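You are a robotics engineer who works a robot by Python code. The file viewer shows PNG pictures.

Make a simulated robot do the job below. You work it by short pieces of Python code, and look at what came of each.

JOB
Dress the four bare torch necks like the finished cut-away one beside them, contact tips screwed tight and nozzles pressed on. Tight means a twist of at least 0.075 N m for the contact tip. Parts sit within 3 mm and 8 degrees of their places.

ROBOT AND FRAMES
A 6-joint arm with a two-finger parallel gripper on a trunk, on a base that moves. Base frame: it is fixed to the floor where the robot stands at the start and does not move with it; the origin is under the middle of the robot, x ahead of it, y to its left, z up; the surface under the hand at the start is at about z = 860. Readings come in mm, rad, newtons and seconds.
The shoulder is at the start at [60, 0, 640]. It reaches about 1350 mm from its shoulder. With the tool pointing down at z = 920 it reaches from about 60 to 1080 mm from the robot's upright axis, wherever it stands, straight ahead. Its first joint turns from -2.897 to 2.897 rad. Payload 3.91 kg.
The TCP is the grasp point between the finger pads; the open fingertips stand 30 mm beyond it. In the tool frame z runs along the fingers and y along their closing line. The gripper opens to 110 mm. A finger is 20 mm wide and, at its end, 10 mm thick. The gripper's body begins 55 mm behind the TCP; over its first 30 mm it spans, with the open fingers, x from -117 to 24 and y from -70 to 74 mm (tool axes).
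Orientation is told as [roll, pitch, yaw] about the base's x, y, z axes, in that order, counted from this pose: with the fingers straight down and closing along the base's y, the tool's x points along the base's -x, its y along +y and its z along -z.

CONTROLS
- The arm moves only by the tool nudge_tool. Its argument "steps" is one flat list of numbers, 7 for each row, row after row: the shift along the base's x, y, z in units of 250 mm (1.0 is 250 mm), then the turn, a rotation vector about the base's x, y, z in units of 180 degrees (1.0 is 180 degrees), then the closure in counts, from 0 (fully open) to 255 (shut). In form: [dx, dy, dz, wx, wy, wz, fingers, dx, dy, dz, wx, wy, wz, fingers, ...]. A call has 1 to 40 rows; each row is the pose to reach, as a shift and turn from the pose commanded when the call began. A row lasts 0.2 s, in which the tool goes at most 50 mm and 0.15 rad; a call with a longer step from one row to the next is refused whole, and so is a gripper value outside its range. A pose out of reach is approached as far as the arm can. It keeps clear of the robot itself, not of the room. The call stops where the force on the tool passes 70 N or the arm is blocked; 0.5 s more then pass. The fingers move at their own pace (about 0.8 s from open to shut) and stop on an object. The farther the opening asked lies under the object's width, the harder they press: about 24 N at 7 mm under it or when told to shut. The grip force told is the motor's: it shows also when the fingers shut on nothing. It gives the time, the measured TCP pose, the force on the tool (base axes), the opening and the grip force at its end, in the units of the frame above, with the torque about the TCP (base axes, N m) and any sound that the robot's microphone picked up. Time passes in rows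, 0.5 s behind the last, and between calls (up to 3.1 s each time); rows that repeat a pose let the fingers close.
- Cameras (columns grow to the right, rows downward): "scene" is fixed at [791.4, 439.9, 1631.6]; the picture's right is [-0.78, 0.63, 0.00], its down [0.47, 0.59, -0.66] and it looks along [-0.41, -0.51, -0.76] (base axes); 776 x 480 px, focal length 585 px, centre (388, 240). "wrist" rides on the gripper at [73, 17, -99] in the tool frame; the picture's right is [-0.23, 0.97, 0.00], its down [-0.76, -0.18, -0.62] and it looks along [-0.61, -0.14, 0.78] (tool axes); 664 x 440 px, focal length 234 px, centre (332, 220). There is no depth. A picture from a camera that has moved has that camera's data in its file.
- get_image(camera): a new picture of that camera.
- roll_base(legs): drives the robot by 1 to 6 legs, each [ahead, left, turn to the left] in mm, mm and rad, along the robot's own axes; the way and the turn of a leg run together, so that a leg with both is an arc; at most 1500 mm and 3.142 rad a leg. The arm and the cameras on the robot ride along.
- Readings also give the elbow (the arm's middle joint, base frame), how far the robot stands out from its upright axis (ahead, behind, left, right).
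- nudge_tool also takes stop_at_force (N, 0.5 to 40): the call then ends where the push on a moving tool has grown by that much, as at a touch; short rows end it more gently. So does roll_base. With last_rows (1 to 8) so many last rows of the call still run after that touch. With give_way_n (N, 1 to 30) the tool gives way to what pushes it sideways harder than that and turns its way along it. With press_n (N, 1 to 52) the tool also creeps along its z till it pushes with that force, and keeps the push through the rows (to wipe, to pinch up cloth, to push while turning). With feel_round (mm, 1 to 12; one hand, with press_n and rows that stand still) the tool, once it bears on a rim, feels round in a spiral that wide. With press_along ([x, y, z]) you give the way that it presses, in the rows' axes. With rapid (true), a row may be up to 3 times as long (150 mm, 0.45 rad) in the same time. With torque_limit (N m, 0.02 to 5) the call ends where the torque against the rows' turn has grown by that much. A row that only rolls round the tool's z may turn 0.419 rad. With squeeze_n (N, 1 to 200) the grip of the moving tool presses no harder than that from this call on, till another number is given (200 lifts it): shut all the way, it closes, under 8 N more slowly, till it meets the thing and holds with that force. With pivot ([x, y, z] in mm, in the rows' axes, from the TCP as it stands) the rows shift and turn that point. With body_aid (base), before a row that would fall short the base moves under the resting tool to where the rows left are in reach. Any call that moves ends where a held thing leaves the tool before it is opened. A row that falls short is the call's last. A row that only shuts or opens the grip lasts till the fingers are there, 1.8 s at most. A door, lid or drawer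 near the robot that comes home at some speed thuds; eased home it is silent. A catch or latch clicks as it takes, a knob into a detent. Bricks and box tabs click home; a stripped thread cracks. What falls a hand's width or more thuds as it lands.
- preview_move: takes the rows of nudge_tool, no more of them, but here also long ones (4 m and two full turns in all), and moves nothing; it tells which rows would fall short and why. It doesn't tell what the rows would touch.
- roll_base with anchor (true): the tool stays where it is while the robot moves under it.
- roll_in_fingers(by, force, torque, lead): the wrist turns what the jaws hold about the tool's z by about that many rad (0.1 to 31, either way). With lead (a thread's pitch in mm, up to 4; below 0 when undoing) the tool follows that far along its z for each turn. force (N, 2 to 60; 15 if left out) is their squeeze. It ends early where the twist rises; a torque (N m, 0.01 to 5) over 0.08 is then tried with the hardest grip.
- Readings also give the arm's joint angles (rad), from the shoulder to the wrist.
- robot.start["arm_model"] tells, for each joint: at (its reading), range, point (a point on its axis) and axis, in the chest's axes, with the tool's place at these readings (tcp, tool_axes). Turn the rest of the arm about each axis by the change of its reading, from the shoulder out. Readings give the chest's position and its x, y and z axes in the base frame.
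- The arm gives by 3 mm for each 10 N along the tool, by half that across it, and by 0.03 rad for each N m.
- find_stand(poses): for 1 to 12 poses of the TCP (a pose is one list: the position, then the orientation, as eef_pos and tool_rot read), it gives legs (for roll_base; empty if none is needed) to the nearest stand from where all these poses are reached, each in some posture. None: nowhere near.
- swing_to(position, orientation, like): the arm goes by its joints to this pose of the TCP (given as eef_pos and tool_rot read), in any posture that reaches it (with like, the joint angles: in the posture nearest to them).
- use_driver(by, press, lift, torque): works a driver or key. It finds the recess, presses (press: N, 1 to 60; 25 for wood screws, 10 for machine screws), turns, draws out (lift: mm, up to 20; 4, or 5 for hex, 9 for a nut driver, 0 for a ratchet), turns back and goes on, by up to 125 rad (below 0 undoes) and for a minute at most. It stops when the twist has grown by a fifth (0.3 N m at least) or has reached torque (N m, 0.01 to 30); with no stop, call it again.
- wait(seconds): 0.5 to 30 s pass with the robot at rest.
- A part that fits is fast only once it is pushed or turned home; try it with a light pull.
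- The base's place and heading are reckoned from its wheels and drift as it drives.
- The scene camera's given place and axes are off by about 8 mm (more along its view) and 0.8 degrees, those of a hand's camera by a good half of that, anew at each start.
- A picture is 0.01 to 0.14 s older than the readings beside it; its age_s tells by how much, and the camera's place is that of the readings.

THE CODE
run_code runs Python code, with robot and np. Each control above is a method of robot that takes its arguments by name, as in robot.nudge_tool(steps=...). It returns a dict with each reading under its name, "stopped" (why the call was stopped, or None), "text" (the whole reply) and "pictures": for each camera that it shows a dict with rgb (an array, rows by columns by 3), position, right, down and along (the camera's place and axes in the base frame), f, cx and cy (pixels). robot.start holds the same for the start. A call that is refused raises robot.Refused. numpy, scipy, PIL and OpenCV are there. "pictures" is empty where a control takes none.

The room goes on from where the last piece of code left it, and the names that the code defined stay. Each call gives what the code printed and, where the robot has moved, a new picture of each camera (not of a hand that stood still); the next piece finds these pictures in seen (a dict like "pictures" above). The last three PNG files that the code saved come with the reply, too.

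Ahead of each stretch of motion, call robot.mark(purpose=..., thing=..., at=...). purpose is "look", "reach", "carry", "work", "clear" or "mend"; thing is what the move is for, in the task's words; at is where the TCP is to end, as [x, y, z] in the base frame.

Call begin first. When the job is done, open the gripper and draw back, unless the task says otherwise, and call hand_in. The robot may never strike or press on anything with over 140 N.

Request:
begin()

```text
The code runs in /workdir/runs/start0.
clock: 0.0
eef_pos: [524.6, -279.6, 1198.9]
tool_rot: [0.0, 0.001, 0.001]
wrist_force: [0.1, 0.0, -0.2]
moment: [-0.01, -0.02, 0.0]
grip_width: 109.9
grip_force: 0.1
joint angles: [0.545, -0.049, 0.0, 1.384, 0.0, 1.805, -0.545]
elbow: [73.5, -7.9, 1235.3]
robot x, y, heading: [2.2, 4.0, -0.003]
stands out: [644.0, 305.0, 305.0, 350.0]
chest position: [60.9, -0.2, 639.7]
chest axes: [[1.0, 0.0, -0.0024], [0.0, 1.0, 0.0009], [0.0024, -0.0009, 1.0]]
at 0 s; pictures: scene, wrist
```

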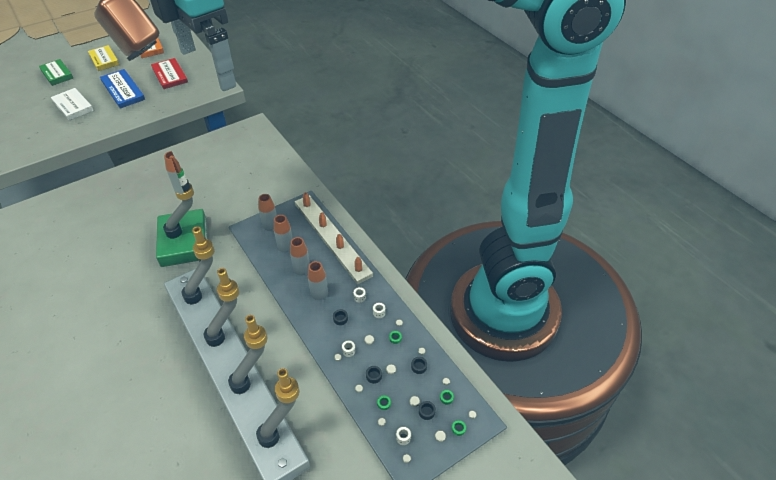

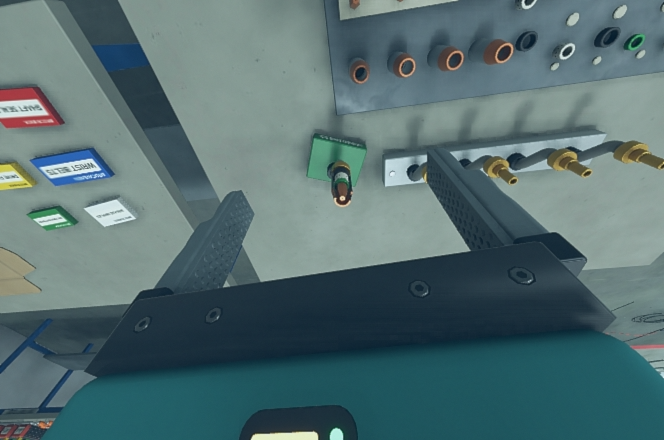

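```python
from PIL import Image
import numpy as np, json
print(robot.start.keys())
print(robot.start['arm_model'])
for k,v in robot.start['pictures'].items():
    print(k,{a:b for a,b in v.items() if a!='rgb'})
print(robot.start['text'])
def crop(p,box,s,name):
    im=Image.fromarray(p['rgb'] if isinstance(p,dict) else p).crop(box)
    im=im.resize((int(im.width*s),int(im.height*s)),Image.BICUBIC); im.save(name)
sc=robot.start['pictures']['scene']; wr=robot.start['pictures']['wrist']
crop(sc,(140,140,260,300),7,'a.png')
crop(sc,(220,180,520,480),3.5,'b.png')
crop(wr,(290,0,664,230),3.5,'c.png')
```

```text
dict_keys(['stopped', 'text', 'clock', 'eef_pos', 'tool_rot', 'wrist_force', 'moment', 'grip_width', 'grip_force', 'joint angles', 'elbow', 'robot x, y, heading', 'stands out', 'chest position', 'chest axes', 'pictures', 'arm_model'])
{'at': [0.54489, -0.04887, 0.0, 1.38474, 0.0007, 1.80432, -0.54472], 'range': [[-2.86234, 2.86234], [-1.46608, 2.05949], [0.0, 0.0], [0.03491, 2.56563], [-2.86234, 2.86234], [-2.00713, 2.00713], [-3.00197, 3.00197]], 'point': [[-1.2, 0.4, -149.3], [-1.6, 0.6, 0.7], [-9.4, 5.2, 178.3], [11.7, -7.8, 595.1], [147.9, -90.4, 681.2], [457.2, -277.9, 768.7], [457.5, -278.0, 698.7]], 'axis': [[0.0024, -0.0009, -1.0], [0.5183, 0.8552, 0.0005], [0.0, 0.0, 0.0], [0.5183, 0.8552, 0.0005], [0.8312, -0.5039, 0.2352], [0.5182, 0.8553, 0.0012], [0.0039, -0.001, -1.0]], 'slides': [False, False, False, False, False, False, False], 'tcp': [458.0, -278.1, 563.7], 'tool_axes': [[-1.0, 0.0, -0.0039], [0.0, 1.0, -0.001], [0.0039, -0.001, -1.0]]}
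scene {'position': array([ 791.4,  439.9, 1631.6]), 'right': array([-0.7799,  0.6259,  0.    ]), 'down': array([ 0.4726,  0.5889, -0.6557]), 'along': array([-0.4104, -0.5114, -0.755 ]), 'f': 584.9, 'cx': 388.0, 'cy': 240.0, 'age_s': 0.036}
wrist {'position': array([ 450.7, -263.5, 1300. ]), 'right': array([2.270e-01, 9.739e-01, 8.000e-04]), 'down': array([ 0.7618, -0.1781,  0.6229]), 'along': array([ 0.6067, -0.1407, -0.7824]), 'f': 234.0, 'cx': 332.0, 'cy': 220.0, 'age_s': 0.039}
clock: 0.0
eef_pos: [524.6, -279.6, 1198.9]
tool_rot: [0.0, 0.001, 0.001]
wrist_force: [0.1, 0.0, -0.2]
moment: [-0.01, -0.02, 0.0]
grip_width: 109.9
grip_force: 0.1
joint angles: [0.545, -0.049, 0.0, 1.384, 0.0, 1.805, -0.545]
elbow: [73.5, -7.9, 1235.3]
robot x, y, heading: [2.2, 4.0, -0.003]
stands out: [644.0, 305.0, 305.0, 350.0]
chest position: [60.9, -0.2, 639.7]
chest axes: [[1.0, 0.0, -0.0024], [0.0, 1.0, 0.0009], [0.0024, -0.0009, 1.0]]
at 0 s; pictures: a.png, b.png, c.png
```

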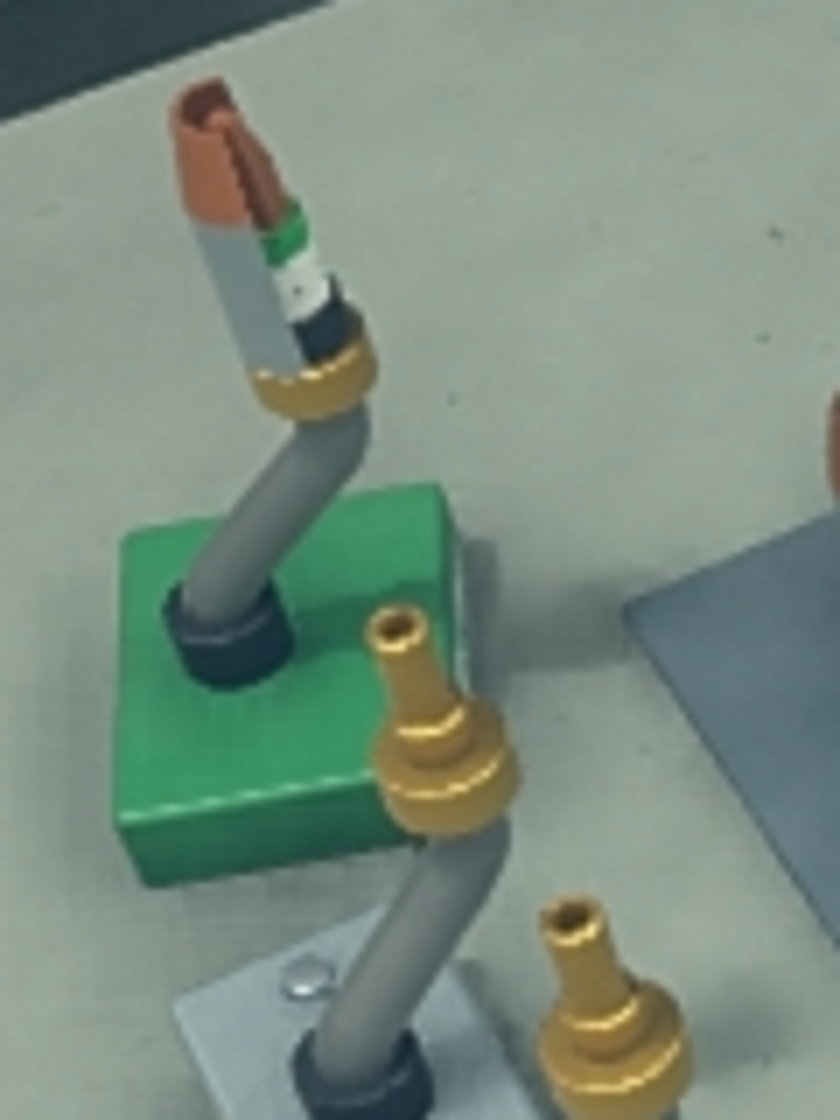

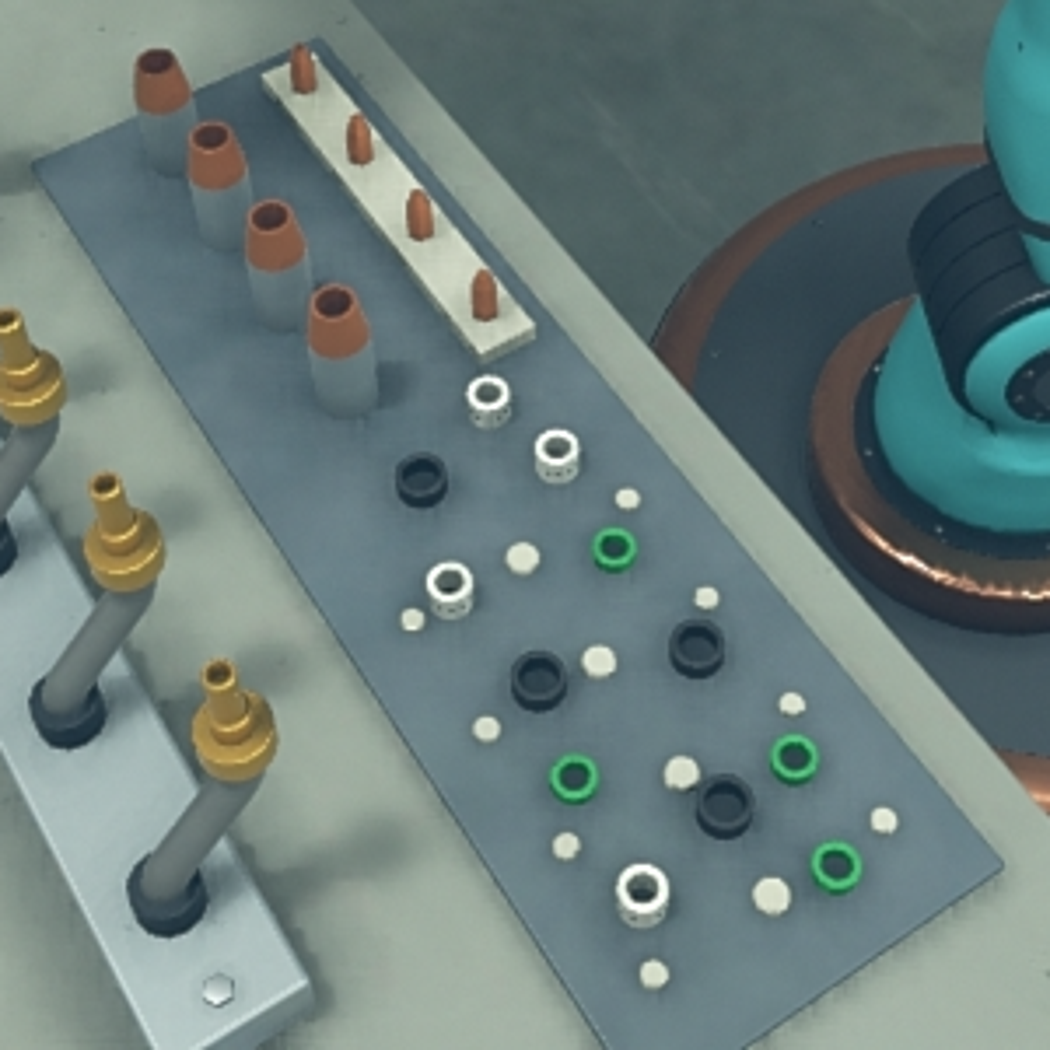

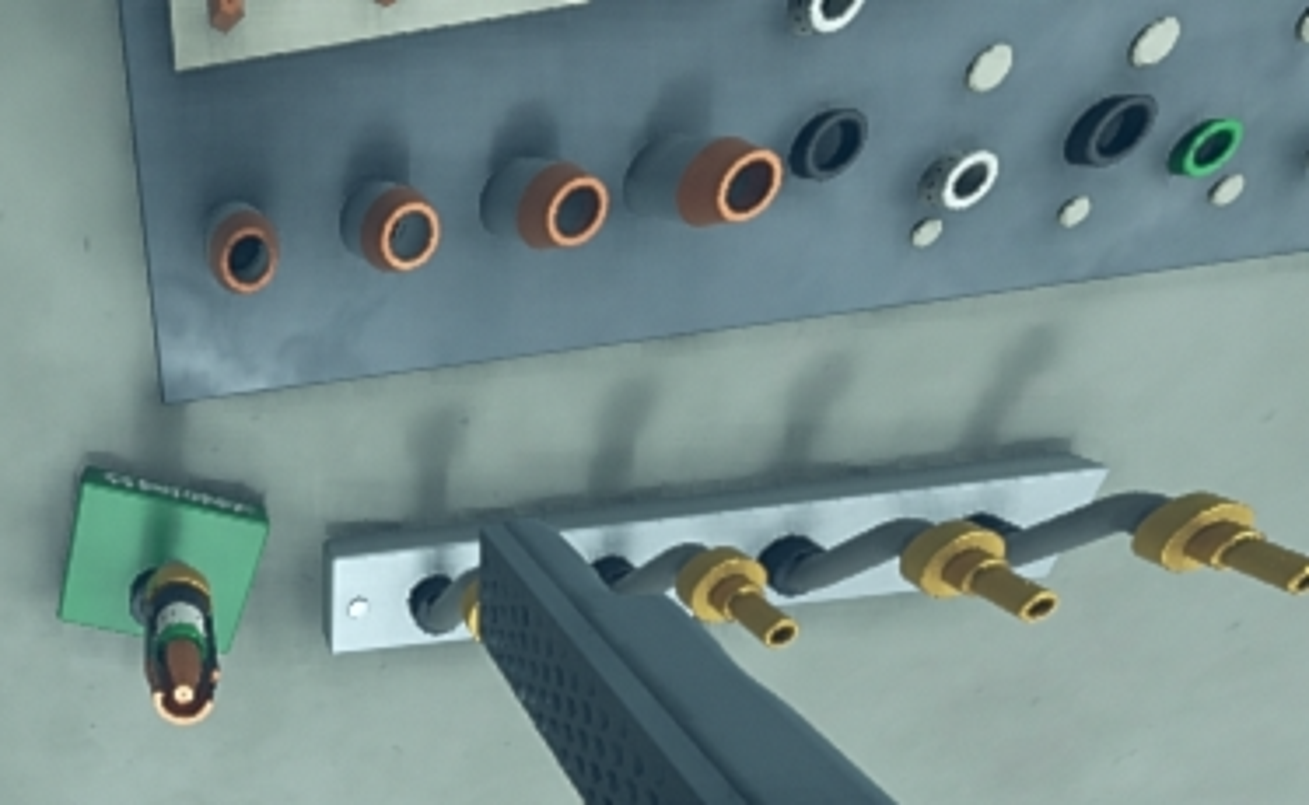

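```python
import cv2, pickle
from scipy.spatial.transform import Rotation as Rot
def avg(cam,n=8):
    ps=[]
    for i in range(n):
        r=robot.get_image(camera=cam)
        ps.append(r['pictures'][cam] if 'pictures' in r else r)
    p=dict(ps[-1]); p['f32']=np.mean([q['rgb'].astype(np.float32) for q in ps],0); p['rgb']=np.clip(p['f32']+.5,0,255).astype(np.uint8)
    return p,r
S0,r=avg('scene'); print(r.keys(), r['text'])
W0,r=avg('wrist'); print(r['text'])
def ray(p,u,v):
    d=p['along']+p['right']*(u-p['cx'])/p['f']+p['down']*(v-p['cy'])/p['f']; return d/np.linalg.norm(d)
def proj(p,X):
    d=np.asarray(X,float)-p['position']; z=d@p['along']
    return np.stack([p['cx']+p['f']*(d@p['right'])/z,p['cy']+p['f']*(d@p['down'])/z],-1)
def onz(p,u,v,z):
    d=ray(p,u,v); return p['position']+d*(z-p['position'][2])/d[2]
def tri(obs):
    A=np.zeros((3,3));b=np.zeros(3)
    for p,u,v in obs:
        d=ray(p,u,v);M=np.eye(3)-np.outer(d,d);A+=M;b+=M@p['position']
    X=np.linalg.solve(A,b)
    return X,[np.round(proj(p,X)-[u,v],1) for p,u,v in obs]
crop(S0,(155,145,205,215),15,'a.png')
crop(W0,(305,125,375,215),12,'b.png')
crop(S0,(160,210,330,480),4,'c.png')
```

```text
dict_keys(['stopped', 'text', 'taken', 'pictures']) taken
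taken
at 0 s; pictures: a.png, b.png, c.png
```

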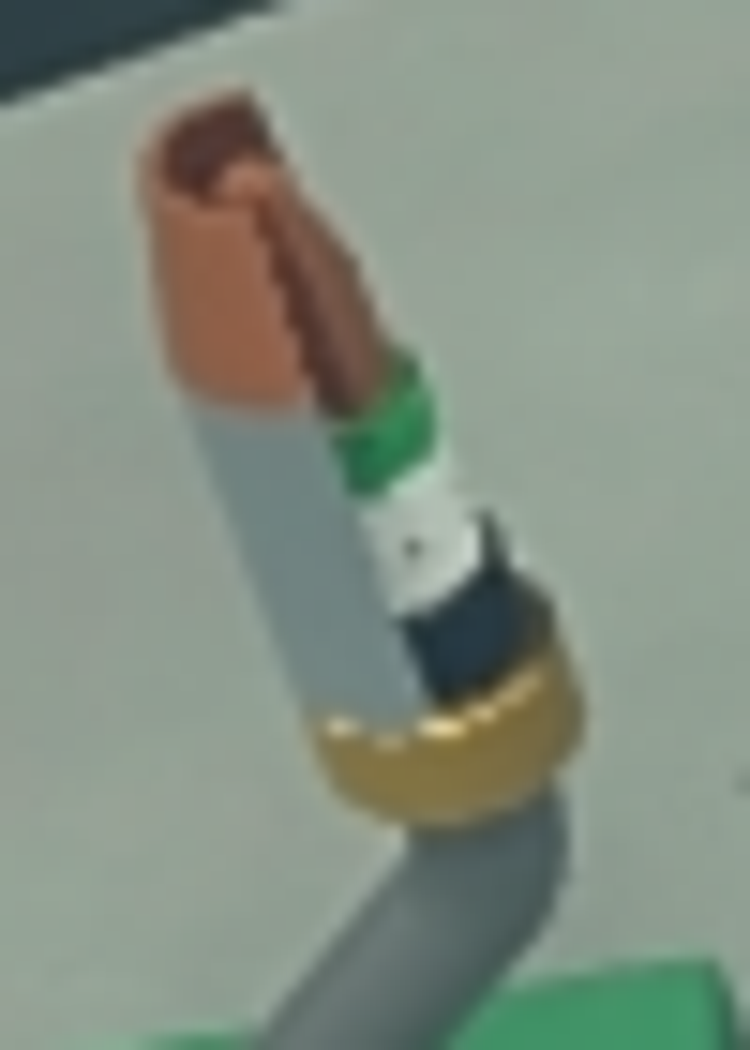

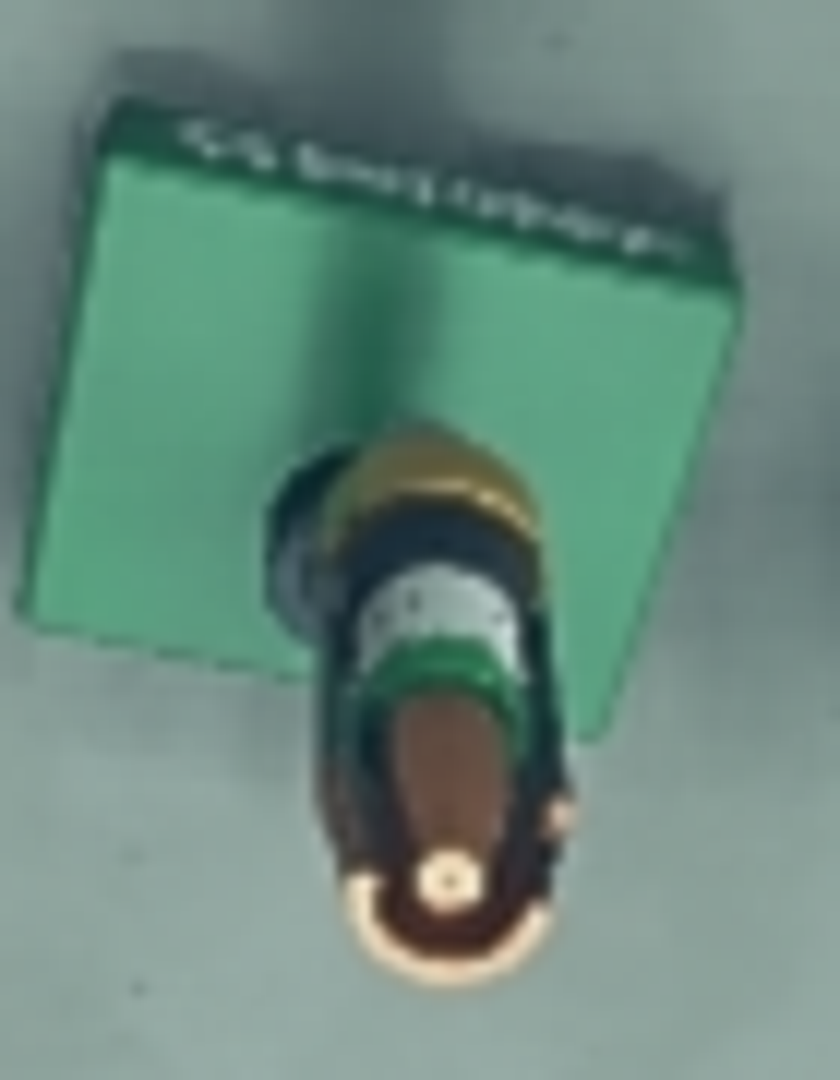

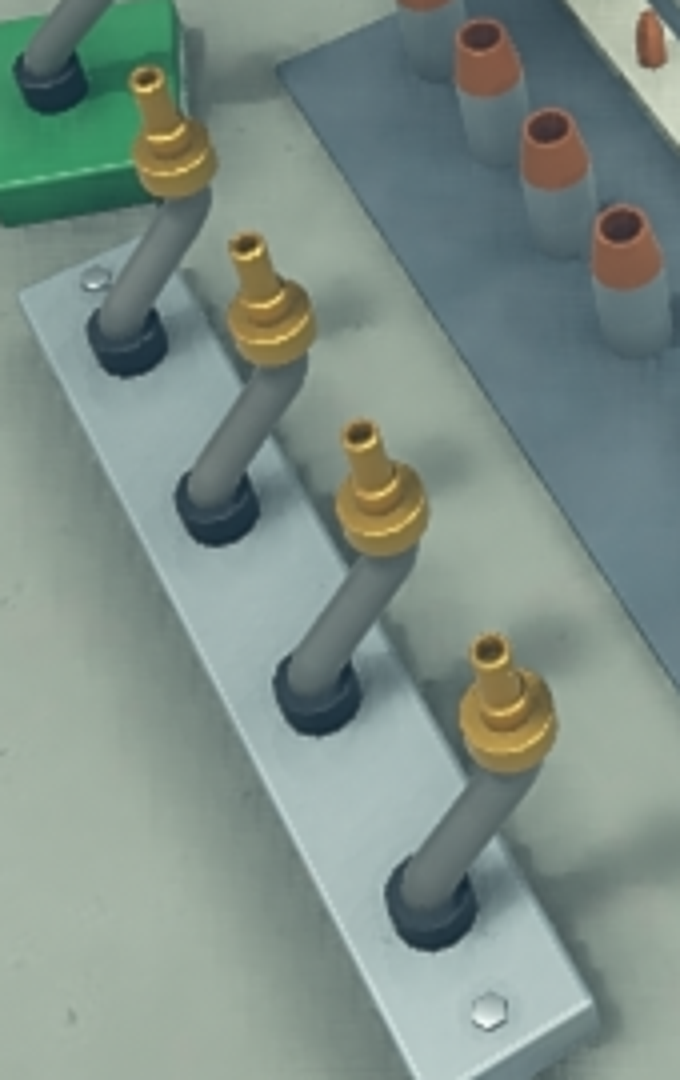

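```python
P={'n2':((221.5,271.25),(513.7,180.6)),'n3':((250,318.5),(587.1,172.9)),
'z1':((264.9,197.7),(360,74.3)),'z2':((280.6,219.1),(407.1,66.9)),'z3':((297.1,241.4),(454.9,59.7)),'z4':((315.4,265.7),(504.3,52.3)),
'd1':((369.1,339.1),(572.6,18.9)),'d2':((337.7,356.9),(554.9,66.6)),'d3':((390.9,368.9),(620,11.7)),'d4':((358.9,388),(596.9,60.3)),'d5':((381.7,421.4),(640.6,54)),
'matc':((229.1,226.6),(336.6,114.9)),'stip':((155+245/15,145+180/15),(305+450/12,125+880/12)),'bolt':((160+95/4,210+278/4),(290+358/3.5,607/3.5)),
'w':((220+450/3.5,180+580/3.5),(290+970/3.5,180/3.5)),'k':((220+422/3.5,180+472/3.5),(290+835/3.5,143/3.5)),'g':((220+574/3.5,180+775/3.5),(290+1210/3.5,147/3.5))}
for k,(a,b) in P.items():
    X,e=tri([(S0,*a),(W0,*b)]); print(k,X.round(1),e)
crop(W0,(0,0,664,440),2,'a.png')
crop(S0,(280,180,400,320),8,'b.png')
crop(S0,(320,300,490,470),6,'c.png')
```

```text
n2 [ 661.2  -63.4 1022.6] [array([4.4, 0.2]), array([-2.5,  3.9])]
n3 [ 669.3   25.5 1024.4] [array([ 4.7, -0.3]), array([-3.4,  4. ])]
z1 [ 507.1 -238.7  927.8] [array([ 3.8, -0.3]), array([-1.4,  5.2])]
z2 [ 513.2 -177.   930.9] [array([ 4.2, -0.6]), array([-2.1,  6. ])]
z3 [ 519.1 -117.2  933.8] [array([ 4.5, -0.9]), array([-2.9,  6.5])]
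z4 [524.7 -57.7 935.6] [array([ 4.6, -1.2]), array([-3.7,  6.6])]
d1 [517.1  63.  871.8] [array([ 4.3, -1.5]), array([-4.3,  6.2])]
d2 [572.5  58.6 872.3] [array([ 4. , -1.1]), array([-3.2,  4.5])]
d3 [523.2 122.3 872.6] [array([ 4.3, -1.7]), array([-5.1,  6.3])]
d4 [577.9 117.6 872.4] [array([ 4.1, -1.3]), array([-3.7,  4.7])]
d5 [583.6 176.5 873.4] [array([ 4.2, -1.4]), array([-4.4,  4.8])]
matc [ 567.9 -283.7  856.9] [array([3.2, 0.1]), array([-0.9,  3.2])]
stip [ 621.7 -290.5 1043.2] [array([2.6, 0.9]), array([-1.1,  2.8])]
bolt [ 689.2 -199.3  887. ] [array([3. , 0.4]), array([-0.9,  2.2])]
w [552.7  59.7 884.9] [array([ 4. , -1.2]), array([-3.6,  5.1])]
k [528.2   5.6 879.4] [array([ 4.1, -1.2]), array([-3.3,  5.6])]
g [564.4 157.3 877.5] [array([ 4.1, -1.5]), array([-4.5,  5.1])]
at 0 s; pictures: a.png, b.png, c.png
```

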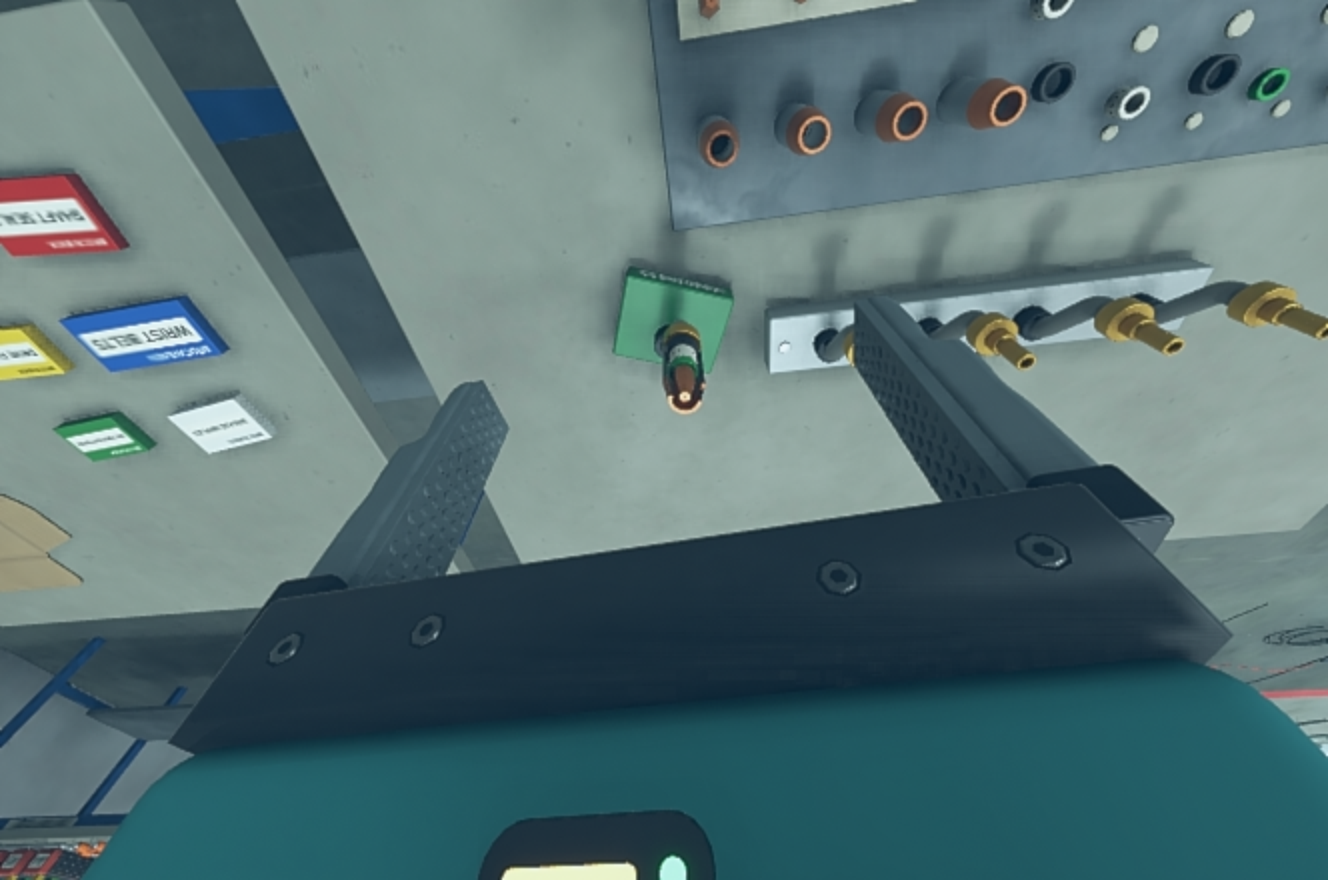

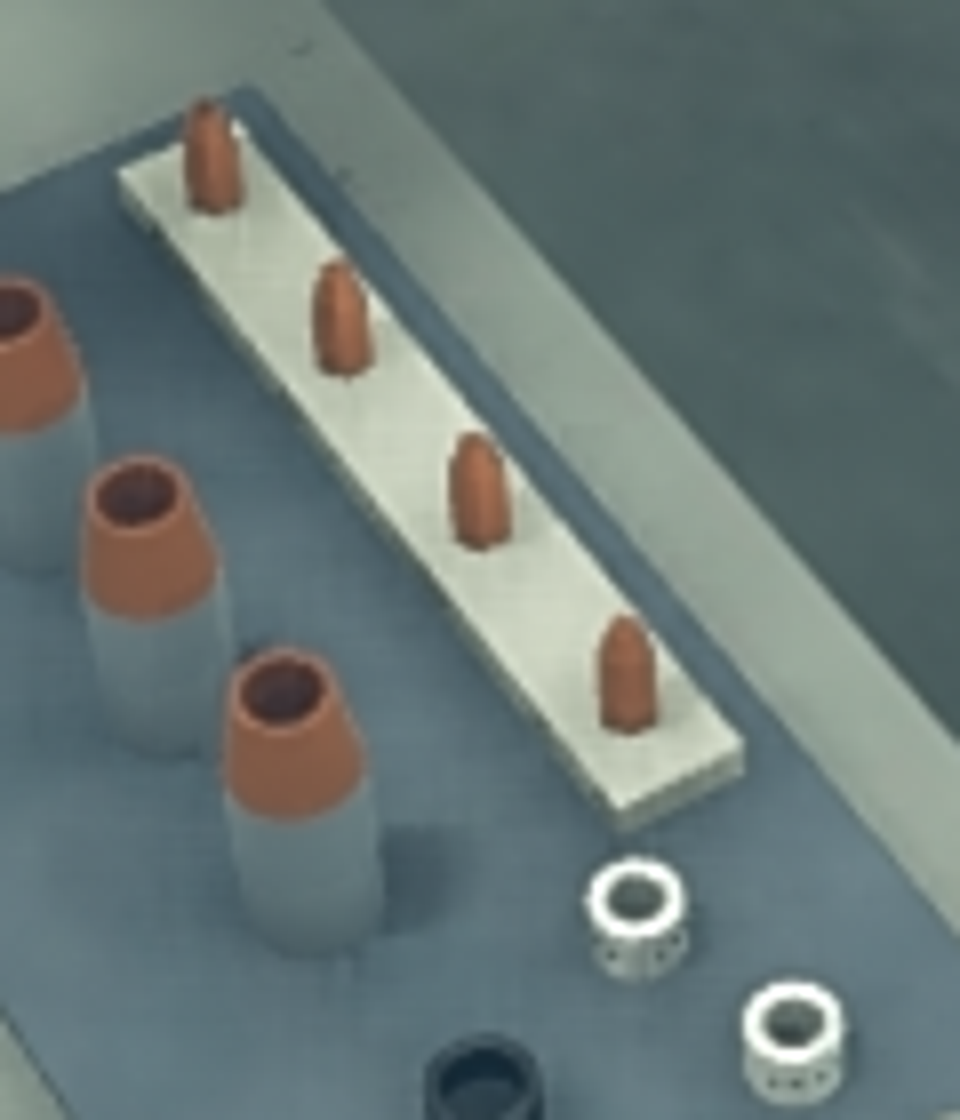

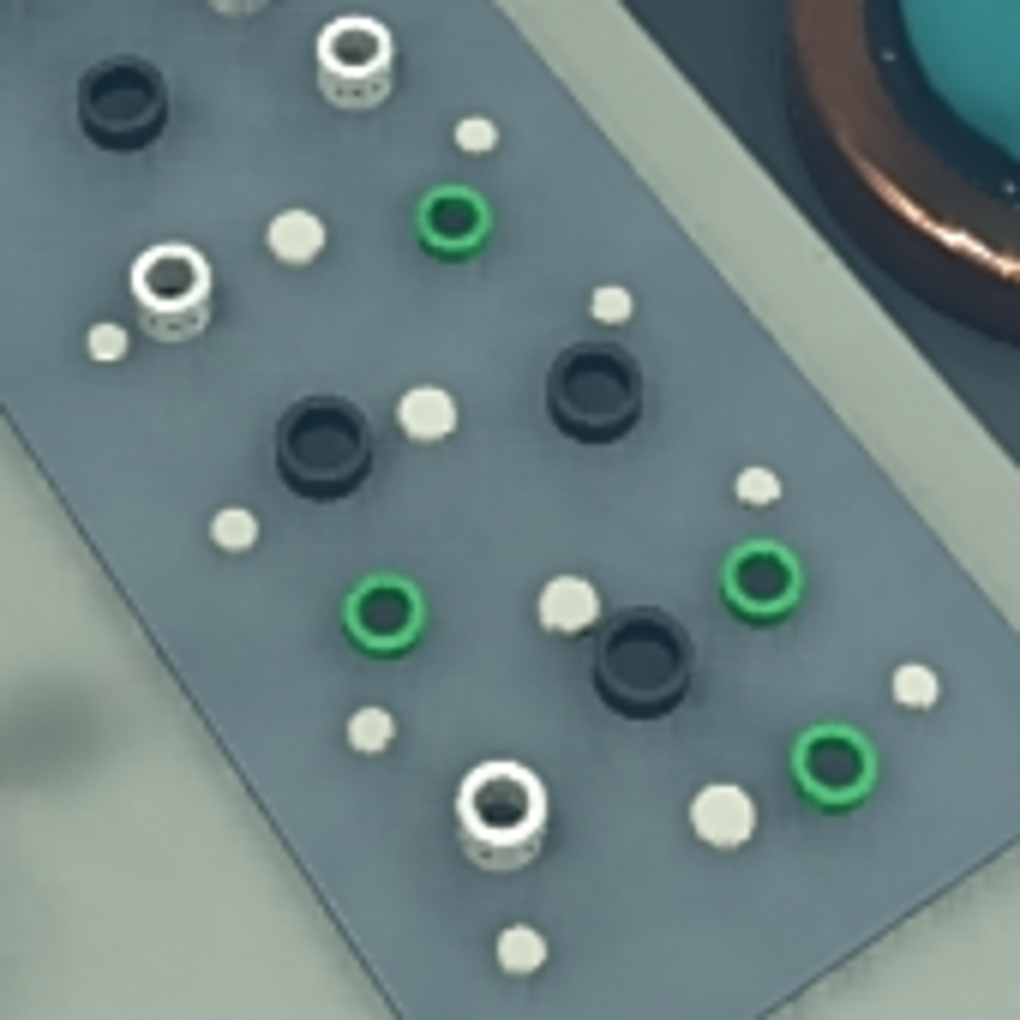

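```python
from scipy.ndimage import map_coordinates, gaussian_filter
def samp(img,uv):
    uv=np.asarray(uv,float); sh=uv.shape[:-1]; uv=uv.reshape(-1,2)
    if img.ndim==2: return map_coordinates(img,[uv[:,1]-.5,uv[:,0]-.5],order=3,mode='nearest').reshape(sh)
    return np.stack([map_coordinates(img[...,c],[uv[:,1]-.5,uv[:,0]-.5],order=3,mode='nearest') for c in range(img.shape[2])],-1).reshape(sh+(img.shape[2],))
def edge(p,a,b,n=30,w=5):
    a=np.array(a,float);b=np.array(b,float);d=(b-a)/np.linalg.norm(b-a);nn=np.array([-d[1],d[0]])
    t=np.linspace(0,1,n);s=np.arange(-w,w+.01,.1)
    pts=a+t[:,None,None]*(b-a)+s[None,:,None]*nn
    v=np.mean([samp(p['f32'],pts+k*d) for k in(-2,-1,0,1,2)],0)
    g=np.linalg.norm(np.gradient(v,axis=1),axis=2)
    out=[]
    for i in range(n):
        j=g[i].argmax(); m=np.abs(s-s[j])<1.3; ww=np.maximum(g[i][m]-.4*g[i][j],0); out.append((s[m]*ww).sum()/ww.sum())
    out=np.array(out); return a+t[:,None]*(b-a)+out[:,None]*nn,out,t
for p,a,b in[(W0,(345,114),(660,73.5)),(W0,(122,3),(212,185)),(W0,(150,298),(500,247)),(W0,(3,311),(120,304)),(S0,(235,236),(395,475)),(S0,(270,122),(570,475)),(S0,(5,207),(255,116))]:
    e,o,t=edge(p,a,b); c=np.polyfit(t,o,2); print(a,b,'sag',round(c[0]/4,2),'rms',np.std(o-np.polyval(c,t)).round(2))
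crop(S0,(70,0,270,110),6,'a.png')
crop(W0,(150,130,530,310),3.5,'b.png')
```

```text
(345, 114) (660, 73.5) sag -0.18 rms 0.34
(122, 3) (212, 185) sag -0.11 rms 0.04
(150, 298) (500, 247) sag -0.12 rms 0.26
(3, 311) (120, 304) sag -0.0 rms 0.11
(235, 236) (395, 475) sag -0.1 rms 0.09
(270, 122) (570, 475) sag 0.05 rms 0.07
(5, 207) (255, 116) sag 0.05 rms 0.03
at 0 s; pictures: a.png, b.png
```

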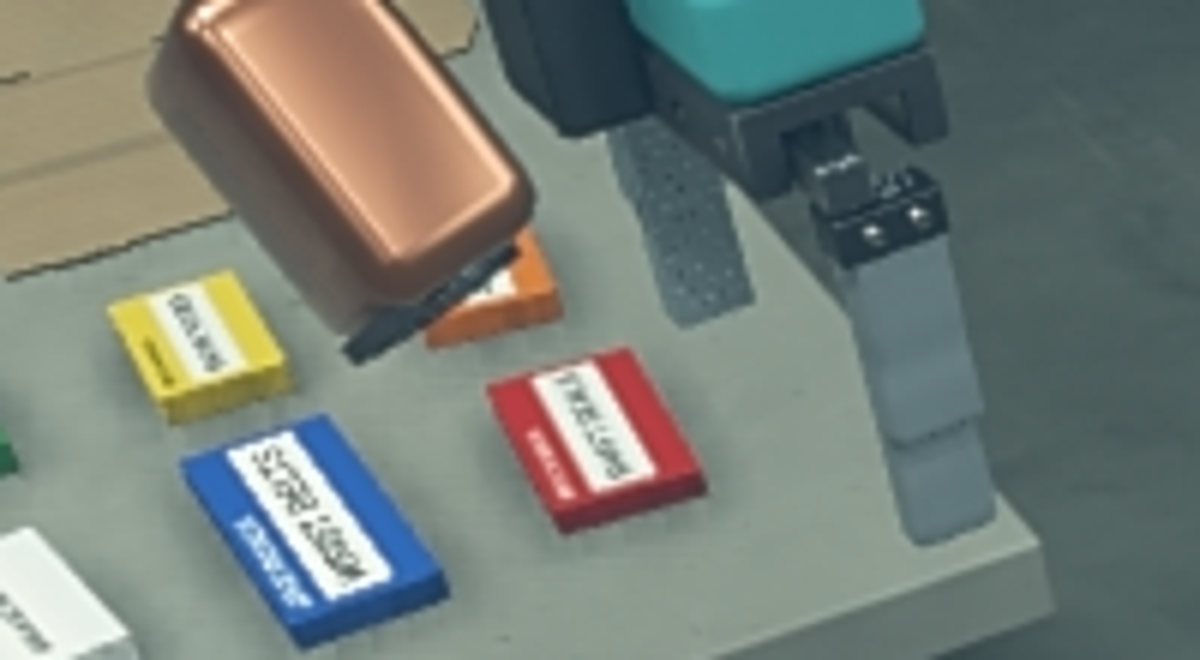

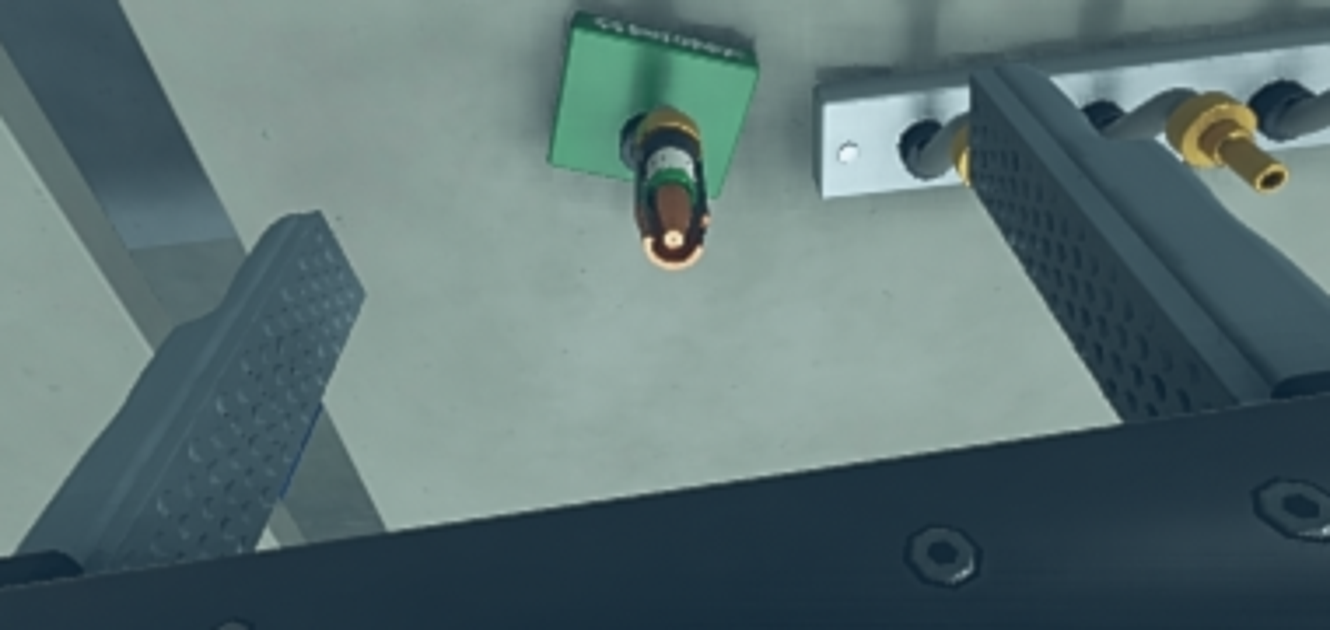

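```python
from scipy.optimize import least_squares
R0=np.diag([-1.,1,-1])
def Rtool(rpy): return Rot.from_euler('xyz',rpy).as_matrix()@R0
st=robot.start
print(repr(st['eef_pos']),repr(st['tool_rot']))
Rt=Rtool(st['tool_rot']); pt=np.array(st['eef_pos'])
def camR(p): 
    M=np.stack([p['right'],p['down'],p['along']],1); U,_,Vt=np.linalg.svd(M); return U@Vt
print(Rt.T@(W0['position']-pt)); print(Rt.T@camR(W0))
for x in(10,-10):
    for y in(-55,55):
        X=pt+Rt@np.array([x,y,30]); print(x,y,proj(W0,X).round(1),proj(S0,X).round(1))
crop(W0,(215,175,275,235),16,'a.png')
crop(W0,(405,135,465,195),16,'b.png')
crop(S0,(165,20,245,100),12,'c.png')
```

```text
[524.6, -279.6, 1198.9] [0.0, 0.001, 0.001]
[  73.98492609   16.17389194 -101.0260656 ]
[[-0.2279606  -0.76101167 -0.60736744]
 [ 0.97366978 -0.17885212 -0.14134738]
 [-0.00106194 -0.62359695  0.7817453 ]]
10 -55 [247.2 188.6] [204.9  46.9]
10 55 [422.  151.1] [242.3  80.6]
-10 -55 [260.  212.7] [192.4  51.6]
-10 55 [421.9 180.9] [229.3  85.9]
at 0 s; pictures: a.png, b.png, c.png
```

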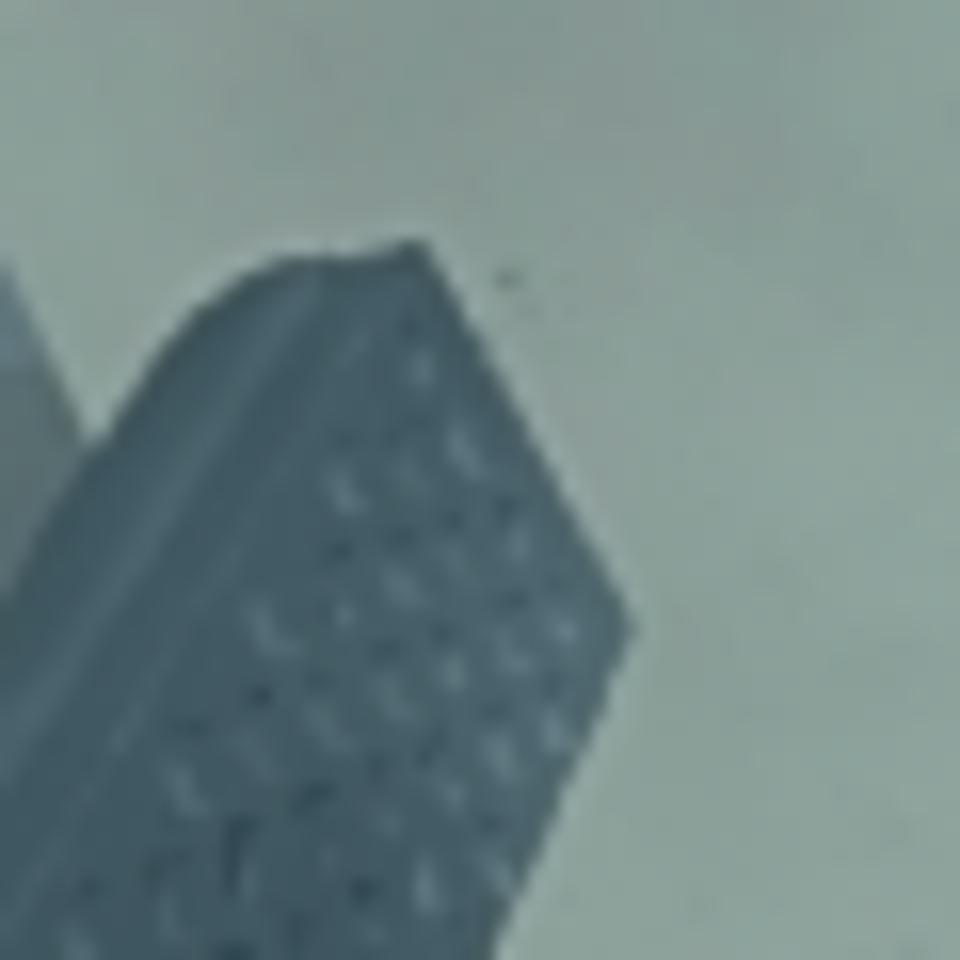

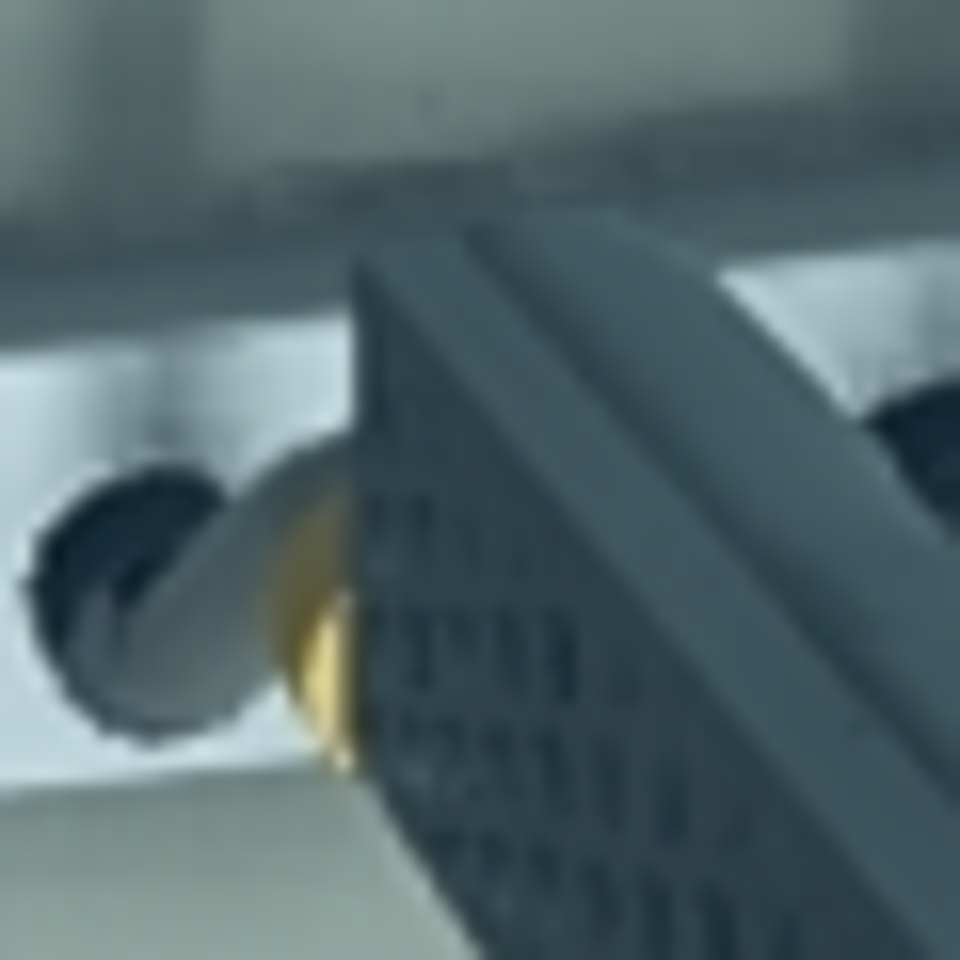

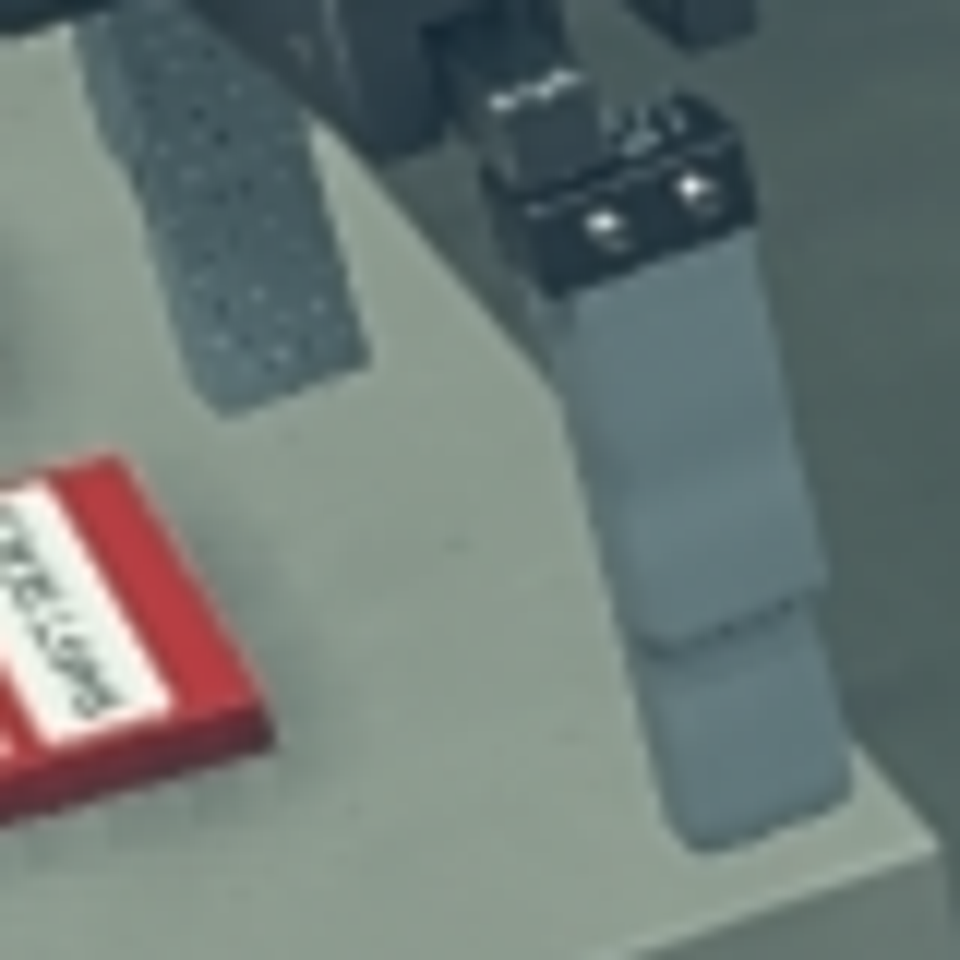

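```python
MP=np.array([73.,17,-99]); MR=Rt.T@camR(W0)
def mk(p,pos,R):
    q=dict(p); q['position']=pos; q['right'],q['down'],q['along']=R[:,0],R[:,1],R[:,2]; return q
def corr(p,x):
    R=camR(p); return mk(p,p['position']+R@x[:3],R@Rot.from_rotvec(x[3:6]).as_matrix())
fw={(10,-55):(241.6,189.8),(-10,-55):(254.8,214.2),(10,55):(427.1,151.0),(-10,55):(427.1,182.5)}
fs={(10,-55):(195.8,50.4),(-10,-55):(183.75,54.8)}
keys=list(P)
def res(x):
    S=corr(S0,x[:6]);W=corr(W0,x[6:12]);X=x[12:].reshape(-1,3);r=[]
    for i,k in enumerate(keys):
        r+=list((proj(S,X[i])-P[k][0])/.4)+list((proj(W,X[i])-P[k][1])/.4)
    for (a,b),uv in fw.items(): r+=list((proj(W,pt+Rt@[a,b,30])-uv)/1.)
    for (a,b),uv in fs.items(): r+=list((proj(S,pt+Rt@[a,b,30])-uv)/1.)
    r+=list(x[:3]/[6,6,10])+list(x[3:6]/.01)+list(x[6:9]/[3,3,6])+list(x[9:12]/.006)
    z={k:X[i,2] for i,k in enumerate(keys)}
    r+=[(z['z1']-z[k])/.5 for k in('z2','z3','z4')]+[(z['d1']-z[k])/.5 for k in('d2','d3','d4','d5')]+[(z['n2']-z['n3'])/.5,(z['matc']-862)/4,(z['d1']-z['matc']-1)/1.5]
    return np.array(r)
x0=np.r_[np.zeros(12),np.concatenate([tri([(S0,*P[k][0]),(W0,*P[k][1])])[0] for k in keys])]
o=least_squares(res,x0); xs=o.x[:6];xw=o.x[6:12]
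print(xs.round(4),xw.round(4),o.cost)
for k,X in zip(keys,o.x[12:].reshape(-1,3)): print(k,X.round(1))
print(res(o.x).round(1))
def rect(p,c,h,s=8):
    # top view: picture up = +x, picture left = +y
    g=np.arange(-h,h+1e-6,1/s); A,B=np.meshgrid(g,g)
    X=np.stack([c[0]-B,c[1]-A,np.full_like(A,c[2])],-1); uv=proj(p,X)
    img=p['f32'] if 'f32' in p else p['rgb'].astype(np.float32)
    return cv2.remap(img,(uv[...,0]-.5).astype(np.float32),(uv[...,1]-.5).astype(np.float32),cv2.INTER_CUBIC)
def save(a,n): Image.fromarray(np.clip(a,0,255).astype(np.uint8)).save(n)
S=corr(S0,xs)
save(rect(S,[550,0,864],300,2),'a.png')
```

```text
[ 1.04139e+01  5.34530e+00  4.53970e+00  9.10000e-03 -8.00000e-04
  9.60000e-03] [ 8.7290e-01 -1.6300e+00  8.4185e+00  2.4000e-03 -2.5000e-03 -3.5000e-03] 11.035884988468682
n2 [ 654.  -67. 1020.]
n3 [ 663.    21.6 1019.9]
z1 [ 502.3 -237.8  933.1]
z2 [ 508.1 -177.6  933. ]
z3 [ 514.  -118.7  933.2]
z4 [519.8 -59.5 933.3]
d1 [512.7  60.9 867.9]
d2 [567.6  55.9 868.1]
d3 [518.9 120.3 867.8]
d4 [573.4 114.8 867.8]
d5 [579.3 173.9 867.9]
matc [ 561.5 -281.4  865.3]
stip [ 612.3 -287.6 1048.9]
bolt [ 680.8 -200.4  890.8]
w [548.1  57.1 880.9]
k [523.6   3.2 876.5]
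g [560.1 154.8 872.1]
[ 0.7  0.2 -0.3  0.5  0.1 -0.2  0.1  0.2 -1.3 -0.6  0.6 -0.7 -0.3 -0.3
  0.2 -0.1  0.6  0.3 -0.3  0.2  0.4  0.4 -0.3  0.   0.3 -0.1 -0.   0.2
 -0.2  0.6 -0.4 -0.5  0.5 -0.3 -0.   0.4 -0.2 -0.   0.1 -0.1  0.1 -0.
 -0.   0.1 -0.2 -0.4  0.3 -0.   0.4  0.2 -0.1  0.4  0.3  0.1 -0.1  0.4
 -0.7  0.2  0.1 -0.5 -0.4  0.1  0.1 -0.3 -0.3  0.1  0.  -0.2 -0.  -0.1
  0.7  0.9  0.1 -0.5 -0.5 -0.4  0.2 -0.3 -0.3  0.   1.7  0.9  0.5  0.9
 -0.1  1.   0.3 -0.5  1.4  0.4 -0.4 -0.6  0.2 -0.3 -0.4 -0.5  0.1  0.1
  0.   0.3  0.8  1. ]
at 0 s; pictures: a.png
```

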